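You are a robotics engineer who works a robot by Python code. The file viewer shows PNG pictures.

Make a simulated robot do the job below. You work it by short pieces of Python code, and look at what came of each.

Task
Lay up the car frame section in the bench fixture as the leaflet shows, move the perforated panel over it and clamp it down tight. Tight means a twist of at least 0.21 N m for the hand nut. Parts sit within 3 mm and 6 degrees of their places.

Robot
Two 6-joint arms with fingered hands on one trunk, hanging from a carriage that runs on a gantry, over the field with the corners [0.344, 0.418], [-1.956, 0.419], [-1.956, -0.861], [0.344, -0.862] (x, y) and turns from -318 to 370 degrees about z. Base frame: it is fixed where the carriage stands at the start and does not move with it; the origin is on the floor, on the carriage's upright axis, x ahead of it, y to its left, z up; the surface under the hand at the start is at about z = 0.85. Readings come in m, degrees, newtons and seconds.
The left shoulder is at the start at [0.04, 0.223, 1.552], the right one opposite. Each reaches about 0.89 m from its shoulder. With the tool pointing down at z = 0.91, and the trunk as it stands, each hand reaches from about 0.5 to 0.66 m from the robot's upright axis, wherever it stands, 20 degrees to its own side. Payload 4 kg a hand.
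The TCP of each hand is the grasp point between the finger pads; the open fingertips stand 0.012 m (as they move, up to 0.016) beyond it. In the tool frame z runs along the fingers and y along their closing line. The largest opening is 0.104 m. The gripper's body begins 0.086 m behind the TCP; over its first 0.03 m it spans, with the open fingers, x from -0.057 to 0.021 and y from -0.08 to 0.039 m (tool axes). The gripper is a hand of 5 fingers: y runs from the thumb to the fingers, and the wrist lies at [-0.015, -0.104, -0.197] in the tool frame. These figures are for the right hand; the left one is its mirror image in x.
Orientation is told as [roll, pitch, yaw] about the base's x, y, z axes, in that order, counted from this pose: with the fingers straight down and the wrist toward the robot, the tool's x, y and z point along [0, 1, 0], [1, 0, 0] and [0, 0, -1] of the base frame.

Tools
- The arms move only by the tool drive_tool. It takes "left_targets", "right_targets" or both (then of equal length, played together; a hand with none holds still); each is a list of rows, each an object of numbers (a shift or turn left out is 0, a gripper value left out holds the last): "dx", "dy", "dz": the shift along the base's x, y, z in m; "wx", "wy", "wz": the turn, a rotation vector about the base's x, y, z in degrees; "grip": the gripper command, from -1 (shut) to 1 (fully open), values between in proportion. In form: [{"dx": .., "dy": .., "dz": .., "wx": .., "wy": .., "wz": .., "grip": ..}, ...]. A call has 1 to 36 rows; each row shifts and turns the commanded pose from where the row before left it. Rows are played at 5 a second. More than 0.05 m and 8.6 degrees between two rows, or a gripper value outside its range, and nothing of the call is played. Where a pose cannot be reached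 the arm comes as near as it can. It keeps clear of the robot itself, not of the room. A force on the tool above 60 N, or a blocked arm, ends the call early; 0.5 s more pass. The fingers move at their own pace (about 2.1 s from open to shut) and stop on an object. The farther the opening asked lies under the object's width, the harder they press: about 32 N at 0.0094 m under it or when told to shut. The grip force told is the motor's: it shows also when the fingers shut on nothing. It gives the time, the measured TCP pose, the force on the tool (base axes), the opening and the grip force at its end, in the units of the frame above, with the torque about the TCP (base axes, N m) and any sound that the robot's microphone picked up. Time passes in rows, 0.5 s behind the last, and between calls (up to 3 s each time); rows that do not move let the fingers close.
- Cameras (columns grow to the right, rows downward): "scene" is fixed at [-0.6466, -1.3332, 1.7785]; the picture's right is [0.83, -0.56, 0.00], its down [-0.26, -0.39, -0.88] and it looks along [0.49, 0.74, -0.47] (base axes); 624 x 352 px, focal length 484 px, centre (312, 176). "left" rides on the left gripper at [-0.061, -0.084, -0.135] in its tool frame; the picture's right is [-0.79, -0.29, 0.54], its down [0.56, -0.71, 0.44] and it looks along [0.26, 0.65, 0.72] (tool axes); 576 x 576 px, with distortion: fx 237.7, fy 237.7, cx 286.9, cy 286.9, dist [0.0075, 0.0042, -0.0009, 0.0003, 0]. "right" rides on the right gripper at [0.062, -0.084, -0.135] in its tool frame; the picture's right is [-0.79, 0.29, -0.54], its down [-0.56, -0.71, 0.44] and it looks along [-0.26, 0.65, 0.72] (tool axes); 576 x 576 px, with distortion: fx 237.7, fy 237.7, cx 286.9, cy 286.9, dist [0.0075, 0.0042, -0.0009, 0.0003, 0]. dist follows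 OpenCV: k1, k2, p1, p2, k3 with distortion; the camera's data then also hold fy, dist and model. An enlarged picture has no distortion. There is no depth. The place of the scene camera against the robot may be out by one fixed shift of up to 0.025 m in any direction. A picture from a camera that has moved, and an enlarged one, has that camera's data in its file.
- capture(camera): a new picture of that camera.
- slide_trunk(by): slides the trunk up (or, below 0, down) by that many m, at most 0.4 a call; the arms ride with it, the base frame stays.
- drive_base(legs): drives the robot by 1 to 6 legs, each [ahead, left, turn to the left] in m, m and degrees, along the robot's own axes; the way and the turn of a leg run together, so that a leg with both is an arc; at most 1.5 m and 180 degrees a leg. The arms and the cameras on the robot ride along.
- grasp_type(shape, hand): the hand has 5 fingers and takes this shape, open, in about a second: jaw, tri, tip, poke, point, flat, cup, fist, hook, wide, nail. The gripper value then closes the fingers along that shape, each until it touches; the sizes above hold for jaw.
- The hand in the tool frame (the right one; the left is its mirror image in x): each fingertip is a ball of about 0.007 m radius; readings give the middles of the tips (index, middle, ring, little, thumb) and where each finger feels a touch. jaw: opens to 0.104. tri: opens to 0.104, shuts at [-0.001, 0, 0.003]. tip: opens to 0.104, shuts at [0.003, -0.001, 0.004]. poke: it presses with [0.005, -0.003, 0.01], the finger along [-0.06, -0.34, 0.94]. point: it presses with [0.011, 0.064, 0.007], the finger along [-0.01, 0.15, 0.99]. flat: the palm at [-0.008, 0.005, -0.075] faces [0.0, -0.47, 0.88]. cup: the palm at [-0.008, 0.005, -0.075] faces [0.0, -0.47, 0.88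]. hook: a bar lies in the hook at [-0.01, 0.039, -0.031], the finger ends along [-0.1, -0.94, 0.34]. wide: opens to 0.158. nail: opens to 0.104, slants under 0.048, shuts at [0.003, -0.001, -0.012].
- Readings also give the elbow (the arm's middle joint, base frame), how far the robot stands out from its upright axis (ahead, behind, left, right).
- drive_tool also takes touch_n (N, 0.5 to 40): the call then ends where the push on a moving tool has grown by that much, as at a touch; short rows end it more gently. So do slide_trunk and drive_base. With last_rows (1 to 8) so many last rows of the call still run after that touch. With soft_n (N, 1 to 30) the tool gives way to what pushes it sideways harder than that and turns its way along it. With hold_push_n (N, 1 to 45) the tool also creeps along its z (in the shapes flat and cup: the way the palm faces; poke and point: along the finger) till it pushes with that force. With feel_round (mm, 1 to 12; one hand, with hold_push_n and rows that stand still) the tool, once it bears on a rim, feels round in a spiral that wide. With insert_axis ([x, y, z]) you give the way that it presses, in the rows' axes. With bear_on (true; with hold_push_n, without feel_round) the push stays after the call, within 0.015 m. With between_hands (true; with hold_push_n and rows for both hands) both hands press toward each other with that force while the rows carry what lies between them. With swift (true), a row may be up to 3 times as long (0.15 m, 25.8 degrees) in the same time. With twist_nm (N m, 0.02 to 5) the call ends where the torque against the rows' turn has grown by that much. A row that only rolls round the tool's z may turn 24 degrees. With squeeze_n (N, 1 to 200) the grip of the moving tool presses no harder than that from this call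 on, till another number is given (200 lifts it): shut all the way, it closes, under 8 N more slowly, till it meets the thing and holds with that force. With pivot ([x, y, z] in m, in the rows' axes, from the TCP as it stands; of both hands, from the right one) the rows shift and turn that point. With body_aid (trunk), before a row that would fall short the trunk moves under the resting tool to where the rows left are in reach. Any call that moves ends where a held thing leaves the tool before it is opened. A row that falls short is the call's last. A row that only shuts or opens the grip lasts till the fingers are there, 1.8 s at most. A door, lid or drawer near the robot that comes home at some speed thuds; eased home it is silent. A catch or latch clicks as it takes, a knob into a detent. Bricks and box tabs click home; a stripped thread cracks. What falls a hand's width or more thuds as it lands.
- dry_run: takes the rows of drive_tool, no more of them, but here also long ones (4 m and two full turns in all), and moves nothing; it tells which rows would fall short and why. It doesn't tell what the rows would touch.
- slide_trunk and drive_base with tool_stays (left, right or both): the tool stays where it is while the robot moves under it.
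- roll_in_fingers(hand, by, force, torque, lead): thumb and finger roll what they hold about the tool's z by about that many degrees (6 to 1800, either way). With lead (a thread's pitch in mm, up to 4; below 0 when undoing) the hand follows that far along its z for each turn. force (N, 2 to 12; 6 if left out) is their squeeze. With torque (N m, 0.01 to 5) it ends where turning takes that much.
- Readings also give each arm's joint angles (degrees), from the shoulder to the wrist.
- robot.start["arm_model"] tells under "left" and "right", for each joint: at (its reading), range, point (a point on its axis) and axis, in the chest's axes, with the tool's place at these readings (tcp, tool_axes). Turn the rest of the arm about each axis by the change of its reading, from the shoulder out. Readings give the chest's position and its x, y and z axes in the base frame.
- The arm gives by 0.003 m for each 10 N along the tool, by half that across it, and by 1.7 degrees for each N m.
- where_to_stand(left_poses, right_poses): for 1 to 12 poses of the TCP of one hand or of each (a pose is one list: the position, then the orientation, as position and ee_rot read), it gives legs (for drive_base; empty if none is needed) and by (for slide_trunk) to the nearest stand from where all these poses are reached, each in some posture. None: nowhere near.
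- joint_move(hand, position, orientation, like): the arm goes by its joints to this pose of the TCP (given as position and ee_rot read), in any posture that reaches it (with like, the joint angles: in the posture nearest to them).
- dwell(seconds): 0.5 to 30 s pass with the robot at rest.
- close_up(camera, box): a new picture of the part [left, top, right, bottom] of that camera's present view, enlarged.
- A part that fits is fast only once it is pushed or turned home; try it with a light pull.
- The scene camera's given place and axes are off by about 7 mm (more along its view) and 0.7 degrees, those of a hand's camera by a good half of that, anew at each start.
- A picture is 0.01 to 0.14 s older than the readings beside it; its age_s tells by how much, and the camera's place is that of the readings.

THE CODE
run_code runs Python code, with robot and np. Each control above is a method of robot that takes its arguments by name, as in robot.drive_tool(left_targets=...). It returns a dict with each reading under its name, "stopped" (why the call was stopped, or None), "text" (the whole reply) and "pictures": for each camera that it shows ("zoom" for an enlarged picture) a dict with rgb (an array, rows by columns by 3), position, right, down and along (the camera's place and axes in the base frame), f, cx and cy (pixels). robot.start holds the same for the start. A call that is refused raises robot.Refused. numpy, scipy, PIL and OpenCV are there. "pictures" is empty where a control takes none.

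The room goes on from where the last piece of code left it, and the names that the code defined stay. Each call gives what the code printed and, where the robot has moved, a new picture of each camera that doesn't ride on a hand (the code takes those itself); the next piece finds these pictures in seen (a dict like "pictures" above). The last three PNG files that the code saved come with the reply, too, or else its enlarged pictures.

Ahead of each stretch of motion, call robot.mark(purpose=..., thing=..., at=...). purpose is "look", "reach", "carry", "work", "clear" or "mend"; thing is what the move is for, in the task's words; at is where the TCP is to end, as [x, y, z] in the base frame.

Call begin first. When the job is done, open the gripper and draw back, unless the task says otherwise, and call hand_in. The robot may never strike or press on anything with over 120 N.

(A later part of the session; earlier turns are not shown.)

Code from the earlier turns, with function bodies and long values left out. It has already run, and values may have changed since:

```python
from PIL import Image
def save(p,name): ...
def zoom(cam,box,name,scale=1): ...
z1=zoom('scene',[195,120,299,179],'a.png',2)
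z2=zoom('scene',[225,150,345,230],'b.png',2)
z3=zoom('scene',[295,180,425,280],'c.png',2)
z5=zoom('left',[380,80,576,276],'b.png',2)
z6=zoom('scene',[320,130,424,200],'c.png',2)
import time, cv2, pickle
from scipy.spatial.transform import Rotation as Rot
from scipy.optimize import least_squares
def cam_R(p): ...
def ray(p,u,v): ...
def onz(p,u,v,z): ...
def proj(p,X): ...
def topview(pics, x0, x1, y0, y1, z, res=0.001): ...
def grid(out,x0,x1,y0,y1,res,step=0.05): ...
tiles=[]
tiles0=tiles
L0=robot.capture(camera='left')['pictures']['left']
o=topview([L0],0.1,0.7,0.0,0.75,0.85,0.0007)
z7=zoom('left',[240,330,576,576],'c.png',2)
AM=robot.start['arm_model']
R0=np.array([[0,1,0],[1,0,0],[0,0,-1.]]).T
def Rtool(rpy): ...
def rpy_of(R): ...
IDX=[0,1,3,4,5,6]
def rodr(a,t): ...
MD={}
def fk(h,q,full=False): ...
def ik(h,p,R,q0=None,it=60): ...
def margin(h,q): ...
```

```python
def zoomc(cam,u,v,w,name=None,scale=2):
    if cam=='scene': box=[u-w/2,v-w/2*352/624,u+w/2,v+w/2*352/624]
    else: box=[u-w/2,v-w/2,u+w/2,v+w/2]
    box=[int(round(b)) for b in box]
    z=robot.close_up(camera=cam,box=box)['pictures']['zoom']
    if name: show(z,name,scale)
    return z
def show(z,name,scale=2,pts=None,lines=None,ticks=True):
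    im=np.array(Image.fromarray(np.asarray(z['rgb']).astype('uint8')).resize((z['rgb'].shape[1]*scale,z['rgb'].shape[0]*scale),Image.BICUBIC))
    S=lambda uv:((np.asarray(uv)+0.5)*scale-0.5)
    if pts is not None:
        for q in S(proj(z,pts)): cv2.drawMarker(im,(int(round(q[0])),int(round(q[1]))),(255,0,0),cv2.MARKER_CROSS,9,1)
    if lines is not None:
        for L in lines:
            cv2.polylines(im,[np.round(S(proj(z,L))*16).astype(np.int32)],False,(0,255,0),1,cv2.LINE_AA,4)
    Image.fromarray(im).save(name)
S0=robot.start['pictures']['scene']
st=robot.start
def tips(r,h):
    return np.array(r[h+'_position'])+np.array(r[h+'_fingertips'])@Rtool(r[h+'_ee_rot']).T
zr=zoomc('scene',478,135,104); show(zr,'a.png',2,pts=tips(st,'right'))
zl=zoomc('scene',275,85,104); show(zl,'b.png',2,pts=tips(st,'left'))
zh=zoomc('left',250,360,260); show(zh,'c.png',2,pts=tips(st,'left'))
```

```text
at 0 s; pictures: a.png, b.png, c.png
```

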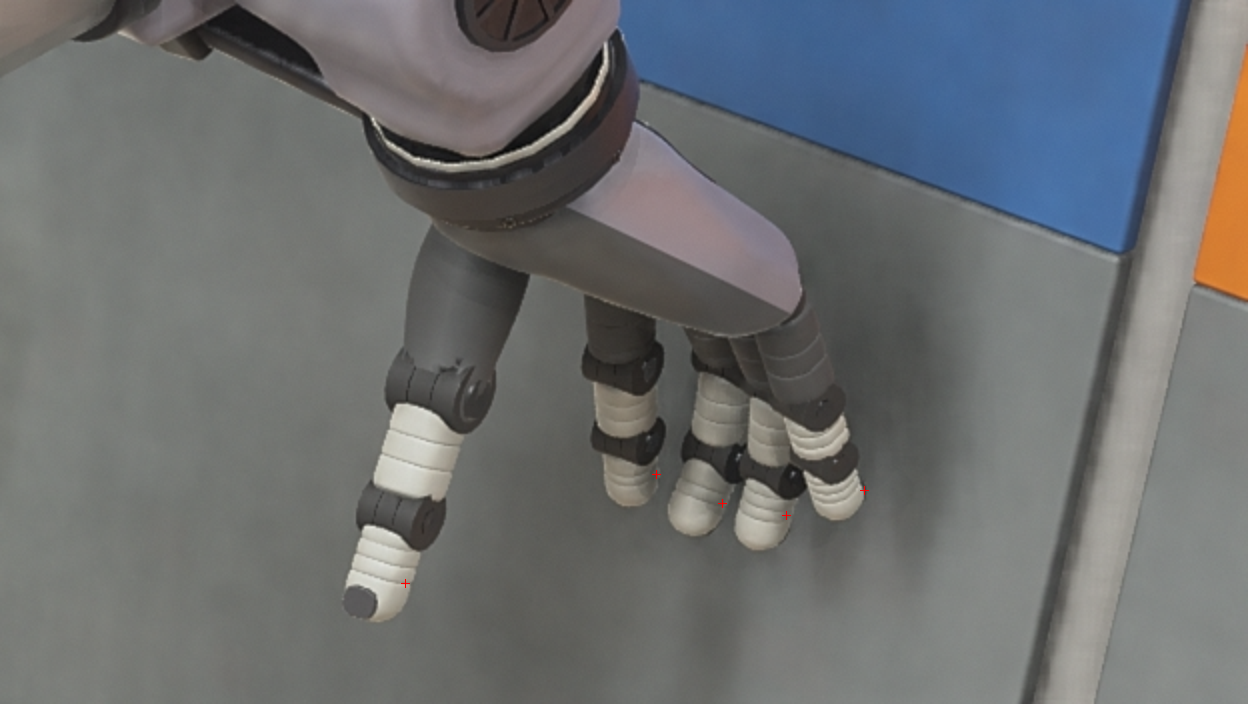

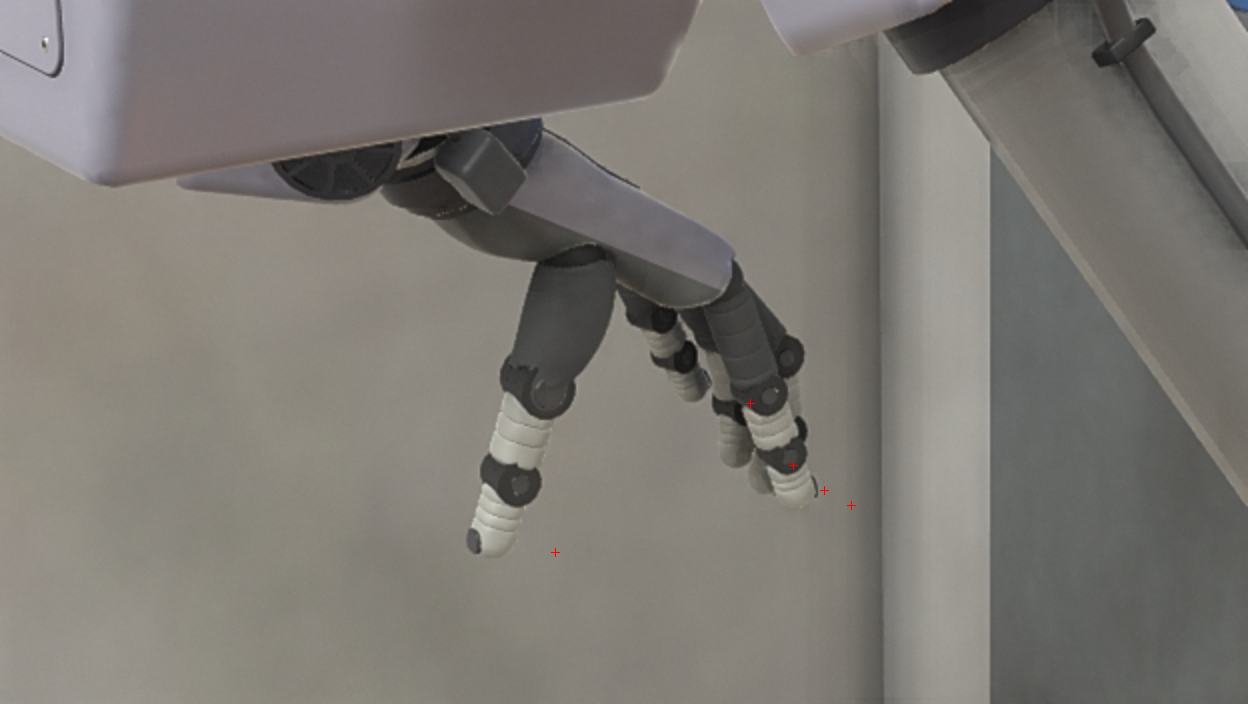

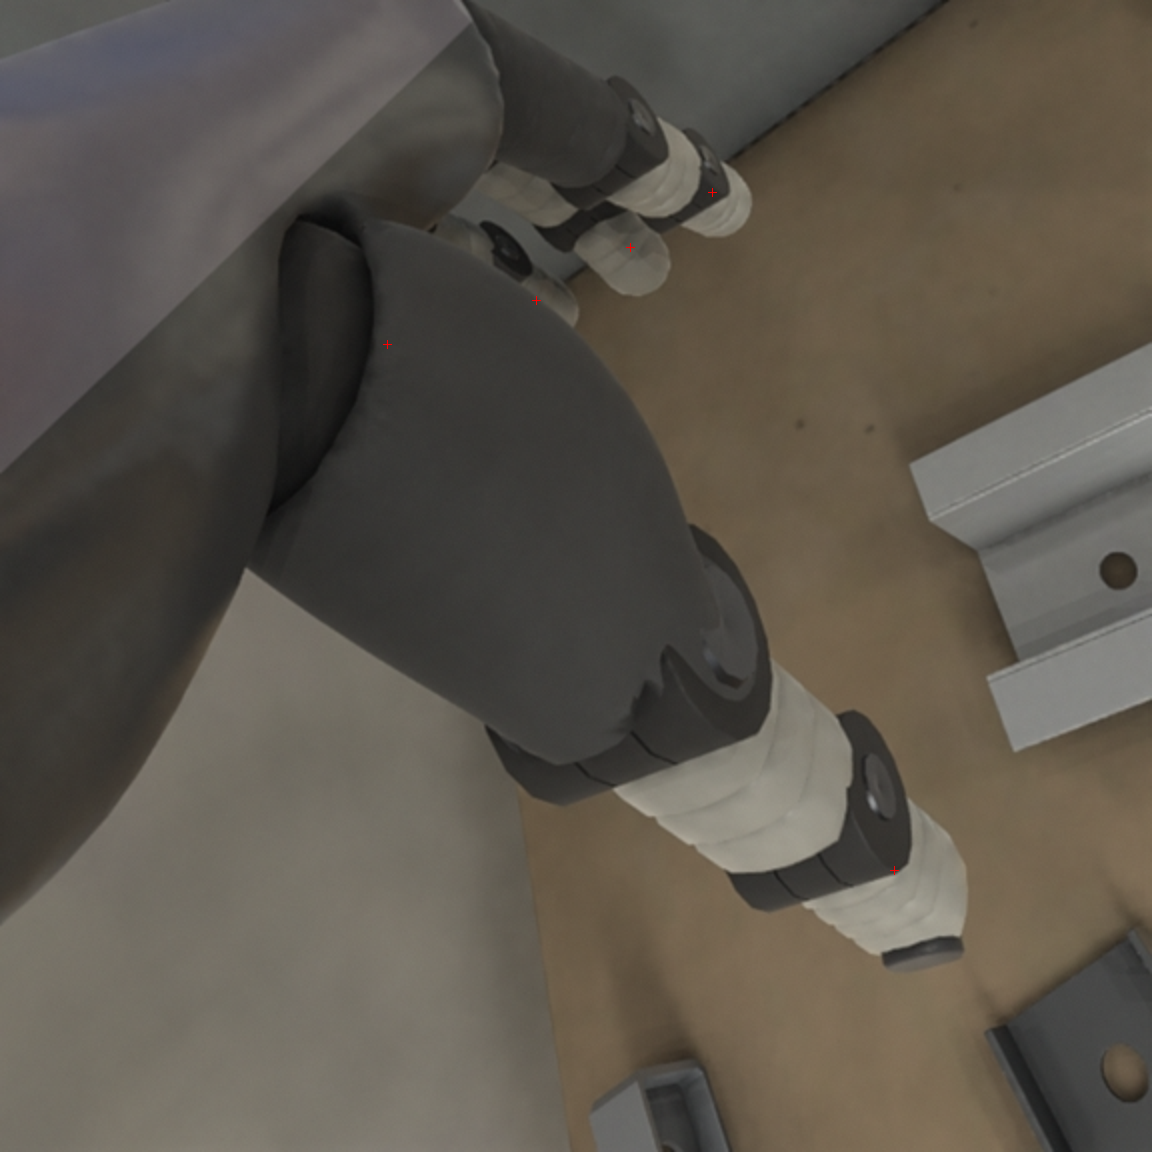

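```python
# ---- general bundle adjustment store ----
PICS={}   # name -> dict(p=picture, cam=..., stop=id)
OBS=[]    # (picname, pointname, u, v, sigma_px)
KNOWN={}  # pointname -> (xyz, sigma)
def reg(name,p,cam,stop): PICS[name]=dict(p=p,cam=cam,stop=stop); return p
def ob(pic,scale,sig=1.0,**pts):
    for k,(u,v) in pts.items():
        OBS[:]=[o for o in OBS if not(o[0]==pic and o[1]==k)]
        OBS.append((pic,k,(u+0.5)/scale-0.5,(v+0.5)/scale-0.5,sig))
CAL={'scene':np.zeros(6),'left':np.zeros(6),'right':np.zeros(6)}
STOPC={}
def corr(p,cam,c=None,s=None):
    c=CAL[cam] if c is None else c
    R=cam_R(p); U,_,Vt=np.linalg.svd(R); R=U@Vt
    pos=np.asarray(p['position'],float)+R.T@c[:3]
    R2=Rot.from_rotvec(c[3:]).as_matrix().T@R
    if s is not None:
        pos=pos+s[:3]; R2=R2@Rot.from_rotvec(s[3:]).as_matrix().T
    q=dict(p); q['position']=pos; q['right'],q['down'],q['along']=R2; return q
def P(name):
    d=PICS[name]; return corr(d['p'],d['cam'],None,STOPC.get((d['cam'],d['stop'])))
def tri(rays):
    A=np.zeros((3,3));b=np.zeros(3)
    for o,d in rays:
        M=np.eye(3)-np.outer(d,d);A+=M;b+=M@o
    return np.linalg.solve(A+1e-9*np.eye(3),b)
W={}
ZT={}  # point -> offset above table (on-plane constraint)
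TABLE=[0.85]
def ba(verbose=True,spos=0.0005,srot=0.001):
    cnt={}
    for o in OBS: cnt.setdefault(o[1],set()).add((PICS[o[0]]['cam'],PICS[o[0]]['stop'] if PICS[o[0]]['cam']!='scene' else 0))
    names=[n for n in cnt if len(cnt[n])>=2 or n in KNOWN or n in ZT]
    obs=[o for o in OBS if o[1] in names]
    stops=sorted({(PICS[o[0]]['cam'],PICS[o[0]]['stop']) for o in obs if PICS[o[0]]['cam']!='scene'},key=str)
    X0=[]
    for n in names:
        oo=[o for o in obs if o[1]==n]
        if n in KNOWN: X0.append(KNOWN[n][0])
        elif len(cnt[n])>=2: X0.append(tri([ray(P(o[0]),o[2],o[3]) for o in oo]))
        else: X0.append(onz(P(oo[0][0]),oo[0][2],oo[0][3],TABLE[0]+ZT[n]))
    ni={n:i for i,n in enumerate(names)}; cams=['scene','left','right']
    bypic={}
    for o in obs: bypic.setdefault(o[0],[]).append(o)
    x0=np.r_[np.concatenate([CAL[c] for c in cams]),TABLE[0],np.zeros(6*len(stops)),np.ravel(X0)]
    n0=19+6*len(stops)
    def res(x,detail=False):
        X=x[n0:].reshape(-1,3); r=[]; D=[]
        for pn,oo in bypic.items():
            d=PICS[pn]; ci=cams.index(d['cam']); s=None
            if d['cam']!='scene': k=stops.index((d['cam'],d['stop'])); s=x[19+6*k:25+6*k]
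            q=corr(d['p'],d['cam'],x[6*ci:6*ci+6],s)
            e=proj(q,X[[ni[o[1]] for o in oo]])-np.array([[o[2],o[3]] for o in oo])
            r.append((e/np.array([[o[4]] for o in oo])).ravel())
            if detail: D+=[(pn,o[1],ee,o[4]) for o,ee in zip(oo,e)]
        if detail: return D
        r.append(x[0:3]/0.017); r.append(x[3:6]/0.012)
        for k in (6,12): r.append(x[k:k+3]/0.004); r.append(x[k+3:k+6]/0.007)
        r.append([(x[18]-0.85)/0.02])
        for k in range(len(stops)): r.append(x[19+6*k:22+6*k]/spos); r.append(x[22+6*k:25+6*k]/srot)
        for n in names:
            if n in KNOWN: r.append((X[ni[n]]-KNOWN[n][0])/KNOWN[n][1])
            if n in ZT: r.append([(X[ni[n],2]-x[18]-ZT[n])/0.0003])
        return np.concatenate(r)
    sol=least_squares(res,x0,x_scale=0.001,loss='soft_l1',f_scale=2.0,max_nfev=30)
    x=sol.x
    for i,c in enumerate(cams): CAL[c]=x[6*i:6*i+6].copy()
    TABLE[0]=x[18]
    for k,s in enumerate(stops): STOPC[s]=x[19+6*k:25+6*k].copy()
    for n in names: W[n]=x[n0:].reshape(-1,3)[ni[n]].copy()
    if verbose:
        cov=np.linalg.inv(sol.jac.T@sol.jac); sd=np.sqrt(np.diag(cov))
        for i,c in enumerate(cams): print(c,'mm',CAL[c][:3]*1e3,'deg',np.degrees(CAL[c][3:]),'sd',(sd[6*i:6*i+3]*1e3).round(1))
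        print('table',TABLE[0],sd[18],'cost',sol.cost,'n',len(obs))
        for pn,n,e,s in res(x,True):
            if np.abs(e).max()>2.5*s: print('  big',pn,n,e)
    return names
reg('zr',zr,'scene',0);reg('zl',zl,'scene',0);reg('z1',z1,'scene',0);reg('z2',z2,'scene',0);reg('z3',z3,'scene',0);reg('z6',z6,'scene',0);reg('z7',z7,'left',0);reg('zh',zh,'left',0);reg('z5',z5,'left',0)
for h in ('left','right'):
    for i,t in enumerate(tips(st,h)): KNOWN['t0%s%d'%(h[0],i)]=(t,0.001)
ob('zr',2,1.5,t0r0=(630,480),t0r1=(695,510),t0r2=(762,523),t0r3=(837,493),t0r4=(376,592))
ob('zl',2,1.5,t0l0=(795,486),t0l2=(735,450),t0l3=(691,385),t0l4=(493,534))
ob('z1',2,1.0,pinA=(767,195),pinB=(642,226),ch_n_out=(924,222),ch_n_in=(979,211),ch_f_in=(1106,183),ch_f_out=(1160,174),u2hole=(717,354))
ob('z7',2,1.0,pinA=(740,827),pinB=(931,1140),ch_n_out=(381,546),ch_n_in=(359,488),ch_f_in=(314,364),ch_f_out=(298,321),u2hole=(466,798),leafL=(644,92))
ob('z6',2,1.5,leafL=(100,260))
ZT['leafL']=0.0; ZT['u2hole']=0.002
ba()
for n in W: print(n,W[n])
def height(p,base,top,zb,sc=2):
    B=onz(p,base[0]/sc,base[1]/sc,zb); o,d=ray(p,top[0]/sc,top[1]/sc)
    t=np.dot(B[:2]-o[:2],d[:2])/np.dot(d[:2],d[:2]); return B,(o+t*d)[2]
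p=P('z2'); T=TABLE[0]
B,zp=height(p,(615,678),(615,652),T); print('plate',B,zp)
for n,b,t in [('stud black',(505,487),(498,314)),('stud top',(505,487),(496,266)),('post',(569,479),(571,322)),('boss',(725,487),(725,428))]: print(n,height(p,b,t,zp))
```

```text
scene mm [  8.3044 -13.1103  28.5762] deg [-0.3822  0.3051 -0.0443] sd [9.3 9.3 4.8]
left mm [-0.884  -1.4372 -0.2123] deg [ 0.0625 -0.0212  0.0421] sd [3.  2.4 3.1]
right mm [-0.  0. -0.] deg [-0.  0.  0.] sd [4. 4. 4.]
table 0.8513209936891654 0.002610705183142587 cost 5.652436099414231 n 25
t0r0 [ 0.6492 -0.4133  1.1132]
t0r1 [ 0.65   -0.435   1.1122]
t0r2 [ 0.65   -0.4559  1.1166]
t0r3 [ 0.646  -0.4797  1.1349]
t0r4 [ 0.5329 -0.4249  1.1146]
t0l0 [0.414  0.3967 1.0971]
t0l2 [0.415  0.4392 1.0997]
t0l3 [0.411  0.4626 1.118 ]
t0l4 [0.297  0.4078 1.0984]
pinA [0.2488 0.3779 0.9564]
pinB [0.1992 0.3774 0.9566]
ch_n_out [0.3498 0.4467 0.8961]
ch_n_in [0.3726 0.4451 0.8957]
ch_f_in [0.4267 0.4402 0.8962]
ch_f_out [0.4496 0.4386 0.8949]
u2hole [0.2716 0.4696 0.8532]
leafL [0.4789 0.2532 0.8514]
plate [ 0.063  -0.1312  0.8513] 0.8632948040700837
stud black (array([ 0.088 , -0.0032,  0.8633]), np.float64(0.9442823250601544))
stud top (array([ 0.088 , -0.0032,  0.8633]), np.float64(0.9661264999160026))
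post (array([ 0.113 , -0.0123,  0.8633]), np.float64(0.9369955258174163))
boss (array([ 0.1628, -0.053 ,  0.8633]), np.float64(0.8913265674555021))
at 0 s; pictures: none, as the robot has not moved
```

```python
ct=[corr(t,'scene') for t in tiles0]
o=topview(ct,0.03,0.35,0.3,0.7,0.853,0.0004); Image.fromarray(grid(o,0.03,0.35,0.3,0.7,0.0004,0.02)).save('a.png')
o=topview(ct,0.03,0.35,0.3,0.7,0.893,0.0004); Image.fromarray(grid(o,0.03,0.35,0.3,0.7,0.0004,0.02)).save('b.png')
o=topview(ct,0.03,0.5,-0.5,0.12,0.865,0.0005); Image.fromarray(grid(o,0.03,0.5,-0.5,0.12,0.0005,0.02)).save('c.png')
```

```text
at 0 s; pictures: a.png, b.png, c.png
```

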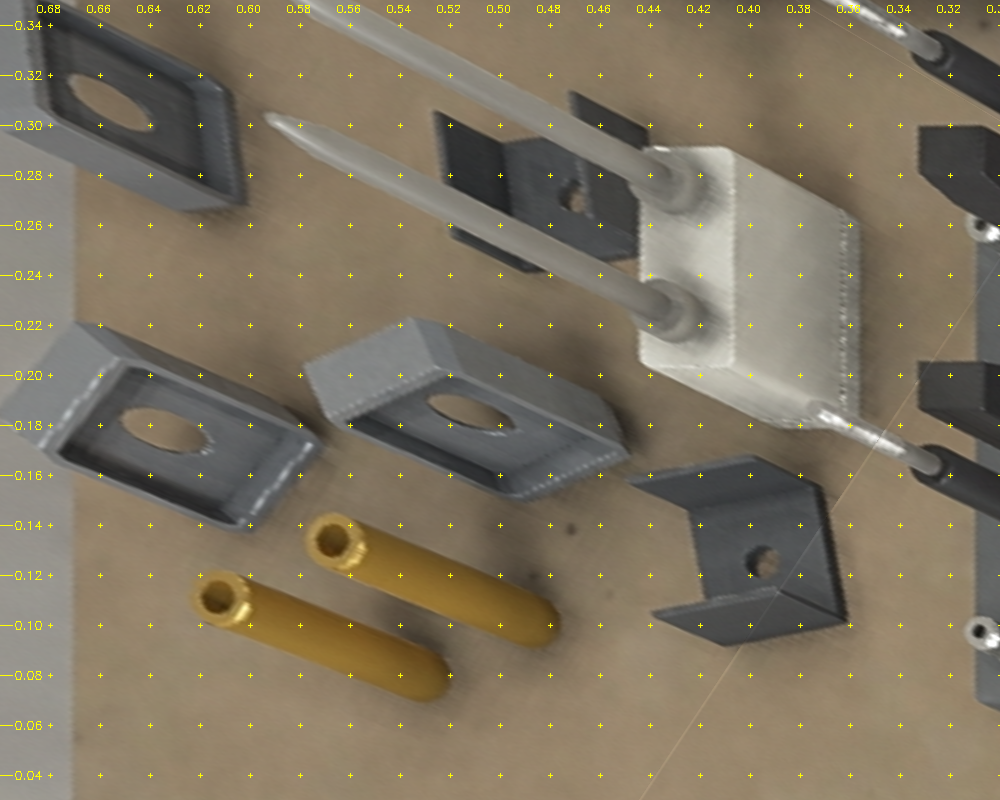

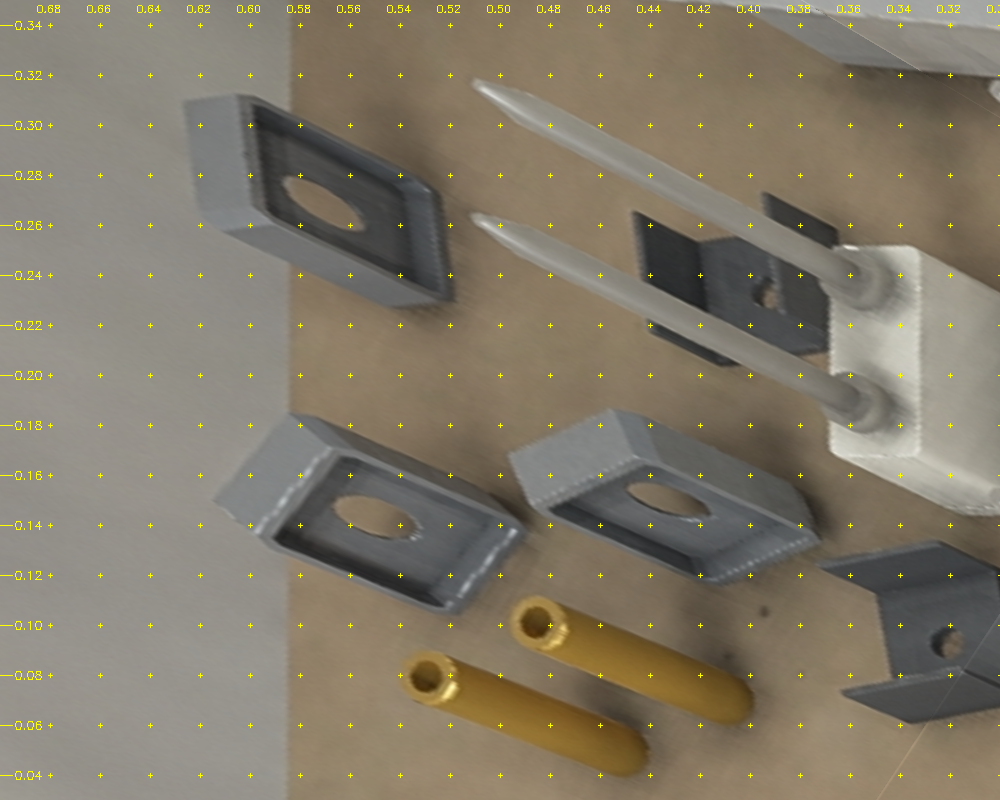

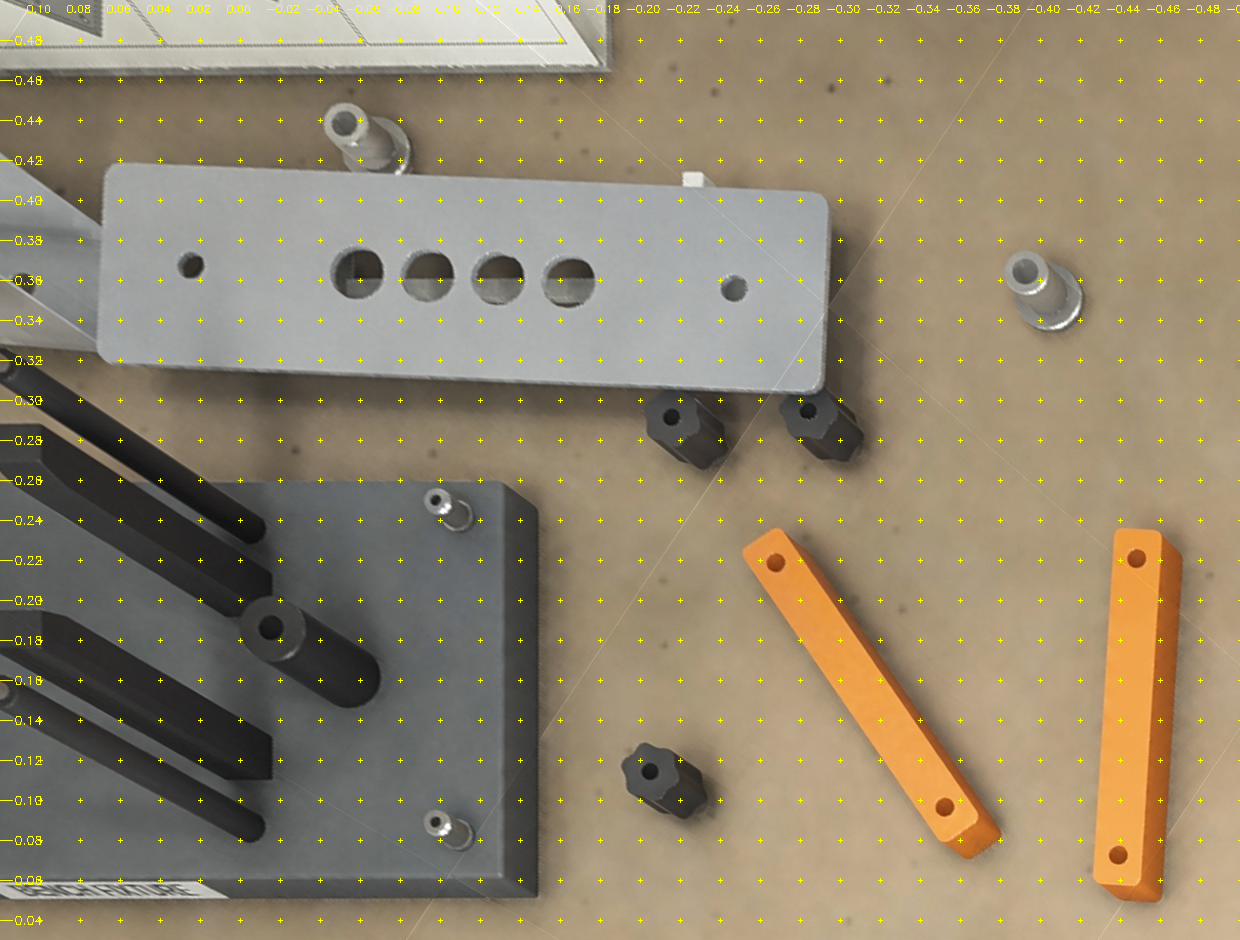

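```python
def Rz(a): return Rot.from_euler('z',a,degrees=True).as_matrix()
def ikw(h,stand,p,yaw,q0=None,rp=(0,0)):
    bx,by,hd,cz=stand; Rb=Rz(hd)
    return ik(h,Rb.T@(np.asarray(p)-[bx,by,cz]),Rb.T@Rtool([rp[0],rp[1],yaw]),q0,it=40)
def score(h,q,e):
    if e>1e-3: return -50-e*1000
    return min(margin(h,q),abs(q[4])-5,q[2]-15)
LT={'pinA':([.249,.378,.93],-45),'pinB':([.199,.378,.93],-45),'bossL':([.161,.214,.945],-45),'bossR':([.161,-.054,.945],-45),
 'ch':([.385,.262,.893],-5),'chP':([.161,.08,.937],0),'U1':([.125,.394,.862],12),'U2':([.272,.47,.862],-82),
 'UL':([.161,.214,.905],-90),'UR':([.161,-.054,.905],-90),'s1':([.08,.529,.885],-30),'s2':([.101,.485,.885],-30),
 'b1':([.161,.591,.885],49),'b2':([.167,.468,.885],26),'b3':([.286,.609,.885],-82),'bP':([.161,.026,.93],-90)}
Q0={'left':np.array([10,30,80,0,-60,0.]),'right':np.array([10,30,80,0,-60,0.])}
def evalstand(h,stand,T,det=False):
    out={}
    for k,(p,yaw) in T.items():
        s=[]
        for zz in (p[2],1.04):
            q,e=ikw(h,stand,[p[0],p[1],zz],yaw,Q0[h]); s.append(score(h,q,e))
        out[k]=round(min(s),1)
    return out if det else min(out.values())
t=time.time(); resu=[]
for hd in (-50,-35,-20):
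  for sx in (-0.32,-0.25,-0.18):
    for sy in (0.2,0.28,0.36):
      for cz in (1.45,1.52):
        b=np.array([sx,sy,0])-Rz(hd)@np.array([0.04,0.223,0])
        stand=(b[0],b[1],hd,cz); d=evalstand('left',stand,LT,True)
        resu.append((min(d.values()),sorted(d.values())[2],np.round(stand,3),d))
resu.sort(key=lambda r:-r[0]); print(time.time()-t)
for r in resu[:6]: print(r[0],r[2],{k:float(v) for k,v in r[3].items()})
```

```text
21.472848176956177
-216.5 [ -0.364   0.164 -20.      1.52 ] {'pinA': 46.7, 'pinB': 39.7, 'bossL': 23.2, 'bossR': -174.8, 'ch': -88.7, 'chP': -136.6, 'U1': 27.4, 'U2': -133.5, 'UL': 21.4, 'UR': -83.2, 's1': -65.9, 's2': 16.8, 'b1': 41.3, 'b2': 35.3, 'b3': -216.5, 'bP': 6.8}
-223.1 [ -0.364   0.164 -20.      1.45 ] {'pinA': 40.9, 'pinB': 30.1, 'bossL': 23.2, 'bossR': -223.1, 'ch': 15.6, 'chP': -187.2, 'U1': 16.4, 'U2': -78.8, 'UL': 13.0, 'UR': -81.5, 's1': -124.2, 's2': -121.6, 'b1': 28.9, 'b2': 24.2, 'b3': -165.7, 'bP': 4.6}
-225.3 [ -0.364   0.084 -20.      1.45 ] {'pinA': 45.0, 'pinB': 34.2, 'bossL': 22.8, 'bossR': -133.9, 'ch': 22.7, 'chP': -85.4, 'U1': 16.8, 'U2': -126.8, 'UL': 21.1, 'UR': 4.6, 's1': -177.4, 's2': -137.5, 'b1': -133.5, 'b2': -52.8, 'b3': -225.3, 'bP': 12.0}
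-240.5 [ -0.481   0.2   -35.      1.45 ] {'pinA': 46.4, 'pinB': 41.8, 'bossL': 38.3, 'bossR': 12.0, 'ch': -102.9, 'chP': 14.6, 'U1': 25.5, 'U2': -176.3, 'UL': 28.5, 'UR': -68.2, 's1': -162.3, 's2': -121.0, 'b1': -129.0, 'b2': 34.4, 'b3': -240.5, 'bP': 27.5}
-240.9 [ -0.434   0.164 -20.      1.45 ] {'pinA': 40.8, 'pinB': 42.5, 'bossL': 26.8, 'bossR': -110.3, 'ch': -101.9, 'chP': -83.2, 'U1': 27.9, 'U2': -149.4, 'UL': 15.5, 'UR': -75.4, 's1': -156.4, 's2': -81.8, 'b1': 32.8, 'b2': 33.1, 'b3': -240.9, 'bP': 11.2}
-241.5 [ -0.294   0.084 -20.      1.52 ] {'pinA': 39.8, 'pinB': 29.6, 'bossL': 21.4, 'bossR': -196.2, 'ch': 27.2, 'chP': -137.0, 'U1': 20.3, 'U2': -117.4, 'UL': 29.1, 'UR': -58.3, 's1': -126.0, 's2': -113.1, 'b1': -83.0, 'b2': 23.7, 'b3': -241.5, 'bP': 9.7}
at 0 s; pictures: none, as the robot has not moved
```

```python
def fkv(h,Q):
    m=MD[h]; N=len(Q); R=np.tile(np.eye(3),(N,1,1)); t=np.zeros((N,3)); Pn=[];A=[]
    for i in range(6):
        Pn.append(R@m['pt'][i]+t); A.append(R@m['ax'][i])
        a=m['ax'][i]; K=np.array([[0,-a[2],a[1]],[a[2],0,-a[0]],[-a[1],a[0],0]]); th=np.radians(Q[:,i]-m['at'][i])[:,None,None]
        Ri=np.eye(3)+np.sin(th)*K+(1-np.cos(th))*(K@K); ti=m['pt'][i]-Ri@m['pt'][i]
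        t=np.einsum('nij,nj->ni',R,ti)+t; R=R@Ri
    return R@m['tcp']+t,R@m['R'],np.stack(Pn,1),np.stack(A,1)
def ikv(h,Pt,Rt,Q,it=12):
    m=MD[h]; Q=Q.copy()
    for k in range(it):
        pp,RR,Pn,A=fkv(h,Q)
        e=np.c_[Pt-pp,0.3*Rot.from_matrix(Rt@RR.transpose(0,2,1)).as_rotvec()]
        J=np.concatenate([np.cross(A,pp[:,None]-Pn),0.3*A],2)
        dq=np.degrees(np.linalg.solve(J@J.transpose(0,2,1)+2e-5*np.eye(6),np.einsum('nij,nj->ni',J,e)[...,None])[...,0])
        dq*=np.minimum(1,15/np.maximum(1e-9,np.abs(dq).max(1)))[:,None]
        Q=np.clip(Q+dq,m['rng'][:,0],m['rng'][:,1])
    pp,RR,Pn,A=fkv(h,Q)
    e=np.linalg.norm(np.c_[Pt-pp,0.3*Rot.from_matrix(Rt@RR.transpose(0,2,1)).as_rotvec()],axis=1)
    J=np.concatenate([np.cross(A,pp[:,None]-Pn),0.3*A],2)
    return Q,e,np.linalg.svd(J,compute_uv=False)[:,-1]
def reach(h,Pt,yaw,steps=8):
    sg=1 if h=='left' else -1
    p0=np.array([0.5,0.33*sg,-0.48]); q0,e=ik(h,p0,Rtool([0,0,0]))
    Q=np.tile(q0,(len(Pt),1)); yaw=np.broadcast_to(yaw,len(Pt)).astype(float)
    for s in np.linspace(0,1,steps+1)[1:]:
        Rt=Rot.from_euler('z',(yaw*s)[:,None],degrees=True).as_matrix()@R0
        Q,e,sv=ikv(h,p0+(Pt-p0)*s,Rt,Q,4 if s<1 else 14)
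    m=MD[h]['rng']; mg=np.minimum(Q-m[:,0],m[:,1]-Q).min(1)
    return Q,e,sv,mg
xs=np.arange(0.7,0.1,-0.05); ys=np.arange(0.75,-0.06,-0.05)
for dz in (-0.62,-0.52):
  for yaw in (-90,-45,0,45):
    Pt=np.array([[x,y,dz] for x in xs for y in ys]); Q,e,sv,mg=reach('left',Pt,yaw)
    print('dz',dz,'yaw',yaw,' (margin/sv*1000)  y:',ys[0],'...',round(ys[-1],2))
    k=0
    for x in xs:
        s=''
        for y in ys:
            s+=' %2d/%2d'%(mg[k],sv[k]*1000) if e[k]<1e-3 else '   .  '; k+=1
        print('%.2f'%x,s)
```

```text
34/46 30/68 25/81 20/81 16/73 11/62  7/49  4/34  2/ 6   .  
0.55    .     .     .     .     .   35/39 41/67 37/85 31/98 26/104 20/100 15/91  9/81  5/70  1/59   .     .  
0.50    .     .     .     .   42/45 48/69 44/85 38/98 33/108 26/112 20/108 14/100  8/89  2/78   .     .     .  
0.45    .     .     .   42/40 56/62 51/77 46/90 40/103 34/112 27/115 20/112 13/104  6/93  0/80   .     .     .  
0.40    .     .   33/23 56/52 59/64 55/76 49/90 42/103 35/113 27/117 19/114 11/105  4/93   .     .     .     .  
0.35    .     .   49/42 54/50 49/58 46/71 45/86 44/101 36/112 28/117 19/114 10/105  2/92   .     .     .     .  
0.30    .   23/ 7 52/42 43/41 39/49 37/62 36/79 36/96 36/109 28/115 19/113  9/104  0/89   .     .     .     .  
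0.25    .   38/31 41/37 33/28 29/37 28/51 27/68 28/87 28/103 28/111 18/110  8/101   .     .     .     .     .  
0.20    .   35/39 33/38 24/13 21/24 20/36 19/51 20/71 21/90 22/102 18/104  8/96   .     .     .     .     .  
0.15    .   22/41 13/49   .   13/12 13/10 13/20 13/42 14/66 15/84 15/91  7/86   .     .     .     .     .  
dz -0.62 yaw 45  (margin/sv*1000)  y: 0.75 ... -0.05
0.70    .     .     .     .     .     .     .     .     .     .     .     .     .     .     .     .     .  
0.65    .     .     .     .     .     .     .     .     .     .     .     .     .     .     .     .     .  
0.60    .     .     .     .     .     .    1/ 0 21/35 24/46 20/51 15/50 11/43  8/27   .     .     .     .  
0.55    .     .     .     .   14/15 33/56 33/71 29/79 24/82 19/82 14/81  9/78  5/72  2/61   .     .     .  
0.50    .     .     .   30/47 44/77 39/90 35/95 29/97 24/97 18/96 13/94  8/91  3/88   .     .     .     .  
0.45    .     .   34/49 49/83 46/99 41/103 36/105 30/105 24/104 18/101 12/98  6/95  1/92   .     .     .     .  
0.40    .   32/36 50/69 53/90 49/102 43/107 38/109 31/108 24/105 17/101 10/97  4/93   .     .     .     .     .  
0.35    .   47/51 57/72 53/88 51/100 46/106 39/108 32/107 24/103 17/98  9/93  3/88   .     .     .     .     .  
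0.30  39/30 53/50 47/67 43/81 41/93 40/100 40/103 33/102 25/99 16/93  8/87  1/81   .     .     .     .     .  
0.25  47/31 43/43 37/56 34/69 32/81 32/90 32/94 32/95 25/91 16/85  8/78  0/72   .     .     .     .     .  
0.20  42/25 33/29 28/37 25/51 24/65 23/76 24/82 25/83 25/81 16/75  7/68  0/62   .     .     .     .     .  
0.15  33/16   .   20/ 7 17/30 16/47 16/59 16/67 17/69 18/68 17/63  8/57  0/53   .     .     .     .     .  
dz -0.52 yaw -90  (margin/sv*1000)  y: 0.75 ... -0.05
0.70    .     .     .     .     .     .     .     .     .     .     .     .     .     .     .     .     .  
0.65    .     .     .     .     .     .     .     .     .     .     .     .     .     .     .     .     .  
0.60    .     .     .     .     .     .     .     .     .     .     .   15/ 0 21/22 16/23 12/ 0   .     .  
0.55    .     .     .     .     .     .     .     .   23/29 21/56 21/71 21/81 20/86 15/87 10/84  5/76  1/61
0.50    .     .     .     .     .     .   20/16 17/57 17/77 17/93 16/104 17/113 17/119 14/120  8/117  2/111   .  
0.45    .     .     .     .     .   16/33 16/65 17/85 17/100 16/114 15/126 14/136 14/141 12/139  5/135   .     .  
0.40    .     .     .     .   15/31 17/64 19/83 20/97 19/110 18/121 15/128 13/128 12/126 10/126  2/127   .     .  
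0.35    .     .     .   15/13 19/57 23/75 26/86 27/96 25/105 22/112 17/113 13/111 11/110  8/110   .     .     .  
0.30    .     .     .   19/45 27/64 32/73 36/79 36/85 33/92 28/97 21/99 15/97 10/96  6/97   .     .     .  
0.25    .     .   16/22 27/52 37/60 40/61 37/63 34/68 28/76 23/83 20/86 17/86 11/85  3/87   .     .     .  
0.20    .     .   23/37 37/50 30/48 24/41 21/39 22/45 23/58 18/70 15/76 13/77 13/76  0/79   .     .     .  
0.15    .     .   31/41 25/42 13/30  3/16  0/11  3/14 10/37 14/58 11/68  9/71  9/71   .     .     .     .  
dz -0.52 yaw -45  (margin/sv*1000)  y: 0.75 ... -0.05
0.70    .     .     .     .     .     .     .     .     .     .     .     .     .     .     .     .     .  
0.65    .     .     .     .     .     .     .     .     .   33/38 28/57 23/66 18/70 13/69  8/61  4/44   .  
0.60    .     .     .     .     .     .     .   43/51 40/74 35/90 29/101 23/109 17/112 12/112  6/108  1/98   .  
0.55    .     .     .     .     .   35/31 43/67 43/88 42/104 37/117 30/128 23/135 16/138 10/139  3/136   .     .  
0.50    .     .     .     .   39/36 43/69 44/89 44/106 43/120 39/131 31/136 23/138 15/140  8/141  0/142   .     .  
0.45    .     .     .   35/26 45/64 48/83 49/98 48/112 45/121 42/124 33/126 23/128 14/130  5/132   .     .     .  
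0.40    .     .     .   45/53 52/72 56/84 49/96 43/105 37/108 34/111 32/114 24/116 13/119  2/121   .     .     .  
0.35    .     .   42/36 53/60 50/69 45/75 42/81 35/88 30/95 27/99 24/102 24/105 11/108   .     .     .     .  
0.30    .     .   49/46 44/56 35/52 30/46 28/52 29/70 24/82 21/89 18/92 18/95  9/98   .     .     .     .  
0.25    .   30/17 37/47 26/43 18/29 13/18 10/ 8 14/42 20/70 16/80 14/85 13/88  8/91   .     .     .     .  
0.20    .   38/29 19/43  1/31  1/10   .     .     .    7/50 13/74 10/79  9/83  7/86   .     .     .     .  
0.15    .   27/32 18/36   .     .     .     .     .     .    4/69  8/77  6/80  6/83   .     .     .     .  
dz -0.52 yaw 0  (margin/sv*1000)  y: 0.75 ... -0.05
0.70    .     .     .     .     .     .     .     .   20/20 25/44 21/53 16/52 12/45  8/27   .     .     .  
0.65    .     .     .     .     .     .   38/52 36/76 31/92 26/102 20/105 15/101 10/93  5/83  1/70   .     .  
0.60    .     .     .     .   35/38 47/72 43/94 38/111 32/125 26/134 20/129 14/122  8/113  3/103   .     .     .  
0.55    .     .     .   42/46 55/76 51/96 46/113 40/127 34/136 27/137 20/135 12/129  6/121  0/111   .     .     .  
0.50    .     .   41/41 60/70 60/88 56/103 50/118 43/129 36/134 27/135 19/134 11/130  3/122   .     .     .     .  
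0.45    .   32/22 58/60 65/74 59/86 52/101 47/116 42/125 38/128 28/130 18/130  9/127  0/121   .     .     .     .  
0.40    .   51/47 58/59 51/64 48/74 45/91 39/112 35/117 32/120 29/122 18/124  7/122   .     .     .     .     .  
0.35  32/20 54/51 42/45 36/45 33/54 33/70 34/91 29/105 26/110 24/114 17/117  4/117   .     .     .     .     .  
0.30  45/37 38/45 24/18 18/19 18/24 19/37 23/60 25/86 22/99 19/106 16/110  2/111   .     .     .     .     .  
0.25  33/41   .   12/ 8   .     .     .   10/25 15/59 19/86 16/98 15/103  0/104   .     .     .     .     .  
0.20    .   12/19   .     .     .     .     .    4/28 10/67 14/90 12/98   .     .     .     .     .     .  
0.15  23/30   .     .     .     .     .     .     .    1/39  5/79  7/92   .     .     .     .     .     .  
dz -0.52 yaw 45  (margin/sv*1000)  y: 0.75 ... -0.05
0.70    .     .     .     .     .     .     .     .     .     .     .     .     .     .     .     .     .  
0.65    .     .     .     .     .   18/25 32/55 28/69 23/76 19/78 14/76 10/71  5/60  2/42   .     .     .  
0.60    .     .     .   19/23 39/66 39/87 34/99 29/106 23/108 18/108 13/105  8/101  3/95   .     .     .     .  
0.55    .     .   33/47 49/82 46/104 41/117 36/124 30/125 24/125 17/122 11/119  5/115  0/110   .     .     .     .  
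0.50    .   37/49 54/83 54/107 50/125 44/133 38/134 31/133 24/130 16/127  9/123  3/119   .     .     .     .     .  
0.45  34/37 55/74 62/96 59/115 54/131 48/134 40/134 32/133 24/130 15/126  7/121  0/116   .     .     .     .     .  
0.40  52/58 62/78 56/93 54/108 50/120 45/126 42/129 34/128 24/126 14/122  5/116   .     .     .     .     .     .  
0.35  55/58 47/69 42/79 40/89 41/100 38/110 35/118 33/122 24/121 13/116  3/109   .     .     .     .     .     .  
0.30  39/46 31/50 27/54 26/62 28/75 30/90 30/104 27/114 25/116 12/110  0/102   .     .     .     .     .     .  
0.25  23/28 14/23  9/22  9/30 13/47 18/69 23/88 23/105 22/111 11/105   .     .     .     .     .     .     .  
0.20    .     .     .     .     .    6/49 12/73 16/93 19/106 10/98   .     .     .     .     .     .     .  
0.15    .     .     .     .     .     .    2/61  7/80 10/89 10/84   .     .     .     .     .     .     .
at 0 s; pictures: none, as the robot has not moved
```

```python
LT={'pinA':([.249,.378,.93],[-45]),'pinB':([.199,.378,.93],[-45]),'bossL':([.161,.214,.945],[-45]),'bossR':([.161,-.054,.945],[-45]),
 'ch':([.385,.262,.893],[-5]),'chP':([.161,.08,.937],[0]),'U1':([.125,.394,.862],[12]),'U2':([.272,.47,.862],[-82,98]),
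 'UL':([.161,.214,.905],[-90]),'UR':([.161,-.054,.905],[-90]),'s1':([.08,.529,.885],[-30,10]),'s2':([.101,.485,.885],[-30,10]),
 'b1':([.161,.591,.885],[49,-131]),'b2':([.167,.468,.885],[26,-154]),'b3':([.286,.609,.885],[-82,98]),'bP':([.161,.026,.93],[-90])}
def evalstands(h,stands,T,ztop=1.03):
    stands=np.array(stands); out={}
    c,s=np.cos(np.radians(stands[:,2])),np.sin(np.radians(stands[:,2]))
    for k,(p,yaws) in T.items():
        best=np.full(len(stands),-999.)
        for yaw in yaws:
            sc=np.full(len(stands),999.)
            for zz in (p[2],ztop):
                dx,dy=p[0]-stands[:,0],p[1]-stands[:,1]
                Pt=np.c_[c*dx+s*dy,-s*dx+c*dy,zz-stands[:,3]]
                Q,e,sv,mg=reach(h,Pt,yaw-stands[:,2],5)
                sc=np.minimum(sc,np.where(e<1e-3,np.minimum(mg,(sv-0.02)*500),-10-e*300))
            best=np.maximum(best,sc)
        out[k]=best
    return out
stands=[]
for hd in (-75,-60,-45,-30,-15,0):
  for sx in np.arange(-0.40,-0.12,0.04):
    for sy in np.arange(0.1,0.6,0.04):
      for cz in (1.45,1.5,1.55):
        b=np.array([sx,sy,0])-Rz(hd)@np.array([0.04,0.223,0]); stands.append((b[0],b[1],hd,cz))
stands=np.array(stands); t=time.time(); EV=evalstands('left',stands,LT); print(len(stands),time.time()-t)
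def best(keys,n=3,EV=EV,stands=stands):
    m=np.min([EV[k] for k in keys],0)
    for i in np.argsort(-m)[:n]: print(round(m[i],1),stands[i].round(3),{k:int(EV[k][i]) for k in EV})
print('all');best(list(LT))
print('but b3');best([k for k in LT if k!='b3'])
print('no bulk');best([k for k in LT if k not in('b1','b2','b3')])
print('pins+ch');best(['pinA','pinB','bossL','bossR','ch','chP'])
print('U+s');best(['U1','U2','UL','UR','s1','s2'])
print('bulk');best(['b1','b2','b3','bP'])
```

```text
1872 31.340842485427856
all
-13.5 [ -0.346   0.291 -45.      1.55 ] {'pinA': 28, 'pinB': 28, 'bossL': 28, 'bossR': 4, 'ch': 1, 'chP': 4, 'U1': 25, 'U2': -2, 'UL': 36, 'UR': -13, 's1': 0, 's2': 11, 'b1': 7, 'b2': 27, 'b3': 5, 'bP': 19}
-14.5 [ -0.333   0.383 -60.      1.55 ] {'pinA': 14, 'pinB': 16, 'bossL': 30, 'bossR': 13, 'ch': 18, 'chP': 12, 'U1': 24, 'U2': 0, 'UL': 33, 'UR': -14, 's1': 0, 's2': 9, 'b1': 0, 'b2': 22, 'b3': 1, 'bP': 26}
-15.0 [ -0.306   0.291 -45.      1.55 ] {'pinA': 29, 'pinB': 24, 'bossL': 23, 'bossR': 0, 'ch': 21, 'chP': -11, 'U1': 23, 'U2': 3, 'UL': 30, 'UR': 9, 's1': -14, 's2': 8, 'b1': 4, 'b2': 23, 'b3': 17, 'bP': 15}
but b3
-13.5 [ -0.346   0.291 -45.      1.55 ] {'pinA': 28, 'pinB': 28, 'bossL': 28, 'bossR': 4, 'ch': 1, 'chP': 4, 'U1': 25, 'U2': -2, 'UL': 36, 'UR': -13, 's1': 0, 's2': 11, 'b1': 7, 'b2': 27, 'b3': 5, 'bP': 19}
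-14.5 [ -0.333   0.383 -60.      1.55 ] {'pinA': 14, 'pinB': 16, 'bossL': 30, 'bossR': 13, 'ch': 18, 'chP': 12, 'U1': 24, 'U2': 0, 'UL': 33, 'UR': -14, 's1': 0, 's2': 9, 'b1': 0, 'b2': 22, 'b3': 1, 'bP': 26}
-15.0 [ -0.306   0.291 -45.      1.55 ] {'pinA': 29, 'pinB': 24, 'bossL': 23, 'bossR': 0, 'ch': 21, 'chP': -11, 'U1': 23, 'U2': 3, 'UL': 30, 'UR': 9, 's1': -14, 's2': 8, 'b1': 4, 'b2': 23, 'b3': 17, 'bP': 15}
no bulk
-10.0 [ -0.346   0.331 -45.      1.5  ] {'pinA': 26, 'pinB': 22, 'bossL': 23, 'bossR': 1, 'ch': 24, 'chP': 0, 'U1': 18, 'U2': 0, 'UL': 32, 'UR': -9, 's1': 0, 's2': 13, 'b1': -15, 'b2': 20, 'b3': 7, 'bP': 15}
-13.5 [ -0.346   0.291 -45.      1.55 ] {'pinA': 28, 'pinB': 28, 'bossL': 28, 'bossR': 4, 'ch': 1, 'chP': 4, 'U1': 25, 'U2': -2, 'UL': 36, 'UR': -13, 's1': 0, 's2': 11, 'b1': 7, 'b2': 27, 'b3': 5, 'bP': 19}
-14.5 [ -0.333   0.383 -60.      1.55 ] {'pinA': 14, 'pinB': 16, 'bossL': 30, 'bossR': 13, 'ch': 18, 'chP': 12, 'U1': 24, 'U2': 0, 'UL': 33, 'UR': -14, 's1': 0, 's2': 9, 'b1': 0, 'b2': 22, 'b3': 1, 'bP': 26}
pins+ch
12.2 [ -0.333   0.383 -60.      1.55 ] {'pinA': 14, 'pinB': 16, 'bossL': 30, 'bossR': 13, 'ch': 18, 'chP': 12, 'U1': 24, 'U2': 0, 'UL': 33, 'UR': -14, 's1': 0, 's2': 9, 'b1': 0, 'b2': 22, 'b3': 1, 'bP': 26}
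7.2 [ -0.386   0.291 -45.      1.5  ] {'pinA': 17, 'pinB': 7, 'bossL': 29, 'bossR': 7, 'ch': 11, 'chP': 7, 'U1': 19, 'U2': 0, 'UL': 35, 'UR': 0, 's1': -64, 's2': -11, 'b1': -12, 'b2': 17, 'b3': 10, 'bP': 23}
6.4 [ -0.346   0.251 -45.      1.55 ] {'pinA': 17, 'pinB': 12, 'bossL': 29, 'bossR': 6, 'ch': 12, 'chP': 7, 'U1': 24, 'U2': 2, 'UL': 34, 'UR': 15, 's1': -121, 's2': 2, 'b1': -16, 'b2': 19, 'b3': -3, 'bP': 23}
U+s
0.9 [ -0.306   0.207 -30.      1.55 ] {'pinA': 34, 'pinB': 30, 'bossL': 22, 'bossR': -42, 'ch': 9, 'chP': -33, 'U1': 24, 'U2': 0, 'UL': 31, 'UR': 1, 's1': 1, 's2': 14, 'b1': 19, 'b2': 29, 'b3': -9, 'bP': 7}
-1.8 [ -0.346   0.247 -30.      1.5  ] {'pinA': 36, 'pinB': 28, 'bossL': 18, 'bossR': -42, 'ch': 9, 'chP': -37, 'U1': 21, 'U2': 1, 'UL': 24, 'UR': -1, 's1': 0, 's2': 16, 'b1': 12, 'b2': 25, 'b3': 9, 'bP': 6}
-10.0 [ -0.346   0.331 -45.      1.5  ] {'pinA': 26, 'pinB': 22, 'bossL': 23, 'bossR': 1, 'ch': 24, 'chP': 0, 'U1': 18, 'U2': 0, 'UL': 32, 'UR': -9, 's1': 0, 's2': 13, 'b1': -15, 'b2': 20, 'b3': 7, 'bP': 15}
bulk
10.6 [ -0.373   0.423 -60.      1.55 ] {'pinA': 28, 'pinB': 29, 'bossL': 31, 'bossR': -20, 'ch': -22, 'chP': 15, 'U1': 29, 'U2': 0, 'UL': 36, 'UR': -29, 's1': 9, 's2': 19, 'b1': 11, 'b2': 29, 'b3': 11, 'bP': 10}
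10.4 [ -0.306   0.331 -45.      1.55 ] {'pinA': 32, 'pinB': 26, 'bossL': 18, 'bossR': -13, 'ch': 15, 'chP': -16, 'U1': 21, 'U2': 11, 'UL': 30, 'UR': -15, 's1': 6, 's2': 16, 'b1': 15, 'b2': 26, 'b3': 10, 'bP': 11}
9.6 [ -0.346   0.331 -45.      1.55 ] {'pinA': 34, 'pinB': 31, 'bossL': 23, 'bossR': 3, 'ch': -27, 'chP': 2, 'U1': 27, 'U2': 1, 'UL': 34, 'UR': -21, 's1': 9, 's2': 19, 'b1': 18, 'b2': 29, 'b3': 9, 'bP': 16}
at 0 s; pictures: none, as the robot has not moved
```

```python
p=corr(S0,'scene'); print('wall foot',onz(p,100,322,0),onz(p,205,287,0))
LAST=[robot.start]
def leg_to(x,y,hd,cur=None):
    cx,cy,ch=LAST[0]['robot x, y, heading'] if cur is None else cur
    d=Rz(-ch)[:2,:2]@np.array([x-cx,y-cy]); th=np.radians(hd-ch)
    V=np.eye(2) if abs(th)<1e-4 else np.array([[np.sin(th)/th,-(1-np.cos(th))/th],[(1-np.cos(th))/th,np.sin(th)/th]])
    a=np.linalg.solve(V,d); return [float(a[0]),float(a[1]),float(hd-ch)]
print(leg_to(-0.35,0.255,-45,(0,0,0)))
sts=[(x,y,hd,cz) for x in(-0.37,-0.35,-0.33) for y in (0.24,0.26,0.28,0.30) for hd in (-45,-50) for cz in (1.52,1.55)]
T2=dict(LT); T2['bossR']=([.161,-.054,.945],[-60]); T2['U2']=([.272,.47,.862],[-82]); T2['chP']=([.161,.08,.937],[0])
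E2=evalstands('left',sts,T2)
best(['pinA','pinB','bossL','bossR','ch','chP','U1','UL','UR'],6,E2,np.array(sts))
```

```text
wall foot [-0.498   0.7462  0.    ] [0.0376 0.6982 0.    ]
[-0.43195907297215663, 0.10431048089241916, -45.0]
8.1 [ -0.35   0.24 -45.     1.55] {'pinA': 14, 'pinB': 8, 'bossL': 29, 'bossR': 10, 'ch': 11, 'chP': 8, 'U1': 23, 'U2': -23, 'UL': 34, 'UR': 17, 's1': -121, 's2': 0, 'b1': -22, 'b2': 16, 'b3': -19, 'bP': 25}
7.1 [ -0.35   0.26 -45.     1.55] {'pinA': 20, 'pinB': 16, 'bossL': 31, 'bossR': 9, 'ch': 7, 'chP': 7, 'U1': 25, 'U2': -17, 'UL': 35, 'UR': 7, 's1': -37, 's2': 4, 'b1': -16, 'b2': 21, 'b3': -9, 'bP': 23}
6.6 [ -0.33   0.3  -50.     1.55] {'pinA': 16, 'pinB': 14, 'bossL': 29, 'bossR': 9, 'ch': 19, 'chP': 6, 'U1': 23, 'U2': 1, 'UL': 31, 'UR': 10, 's1': -25, 's2': 5, 'b1': -22, 'b2': 19, 'b3': 17, 'bP': 22}
6.0 [ -0.35   0.28 -50.     1.55] {'pinA': 10, 'pinB': 6, 'bossL': 30, 'bossR': 13, 'ch': 14, 'chP': 10, 'U1': 23, 'U2': -15, 'UL': 33, 'UR': 12, 's1': -50, 's2': 1, 'b1': -6, 'b2': 16, 'b3': 7, 'bP': 26}
5.9 [ -0.33   0.24 -45.     1.55] {'pinA': 11, 'pinB': 6, 'bossL': 27, 'bossR': 8, 'ch': 21, 'chP': 5, 'U1': 21, 'U2': -16, 'UL': 31, 'UR': 15, 's1': -122, 's2': -12, 'b1': -13, 'b2': 15, 'b3': 8, 'bP': 23}
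5.4 [ -0.33   0.28 -50.     1.55] {'pinA': 8, 'pinB': 5, 'bossL': 28, 'bossR': 10, 'ch': 22, 'chP': 7, 'U1': 22, 'U2': -11, 'UL': 30, 'UR': 17, 's1': -45, 's2': 1, 'b1': -63, 'b2': 15, 'b3': 14, 'bP': 24}
at 0 s; pictures: none, as the robot has not moved
```

```python
zw=zoomc('scene',125,290,230,'a.png')
p=corr(zw,'scene')
lines=[np.array([[x,y,0] for x in np.linspace(-1,0.5,10)]) for y in (0.70,0.75,0.80)]
show(p,'a.png',2,lines=lines)
ze=zoomc('scene',200,110,260,'b.png')
show(corr(robot.capture(camera='scene')['pictures']['scene'],'scene'),'c.png',2)
```

```text
Traceback (most recent call last):
  File "code14", line 2, in <module>
    zw=zoomc('scene',125,290,230,'a.png')
  File "code7", line 6, in zoomc
    z=robot.close_up(camera=cam,box=box)['pictures']['zoom']
      ~~~~~~~~~~~~~~^^^^^^^^^^^^^^^^^^^^
Refused: 355 is not a number from 0 to 352
at 0 s; pictures: none, as the robot has not moved
```

```python
def zoomc(cam,u,v,w,name=None,scale=2):
    Wd,H=(624,352) if cam=='scene' else (576,576)
    hh=w*H/Wd
    u=min(max(u,w/2),Wd-w/2); v=min(max(v,hh/2),H-hh/2)
    box=[int(round(b)) for b in (u-w/2,v-hh/2,u+w/2,v+hh/2)]
    z=robot.close_up(camera=cam,box=box)['pictures']['zoom']
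    if name: show(z,name,scale)
    return z
zw=zoomc('scene',150,290,300)
p=corr(zw,'scene')
lines=[np.array([[x,y,0] for x in np.linspace(-1,0.7,10)]) for y in (0.70,0.80,0.90)]
show(p,'a.png',2,lines=lines)
ze=zoomc('scene',230,100,300,'b.png')
```

```text
at 0 s; pictures: a.png, b.png
```

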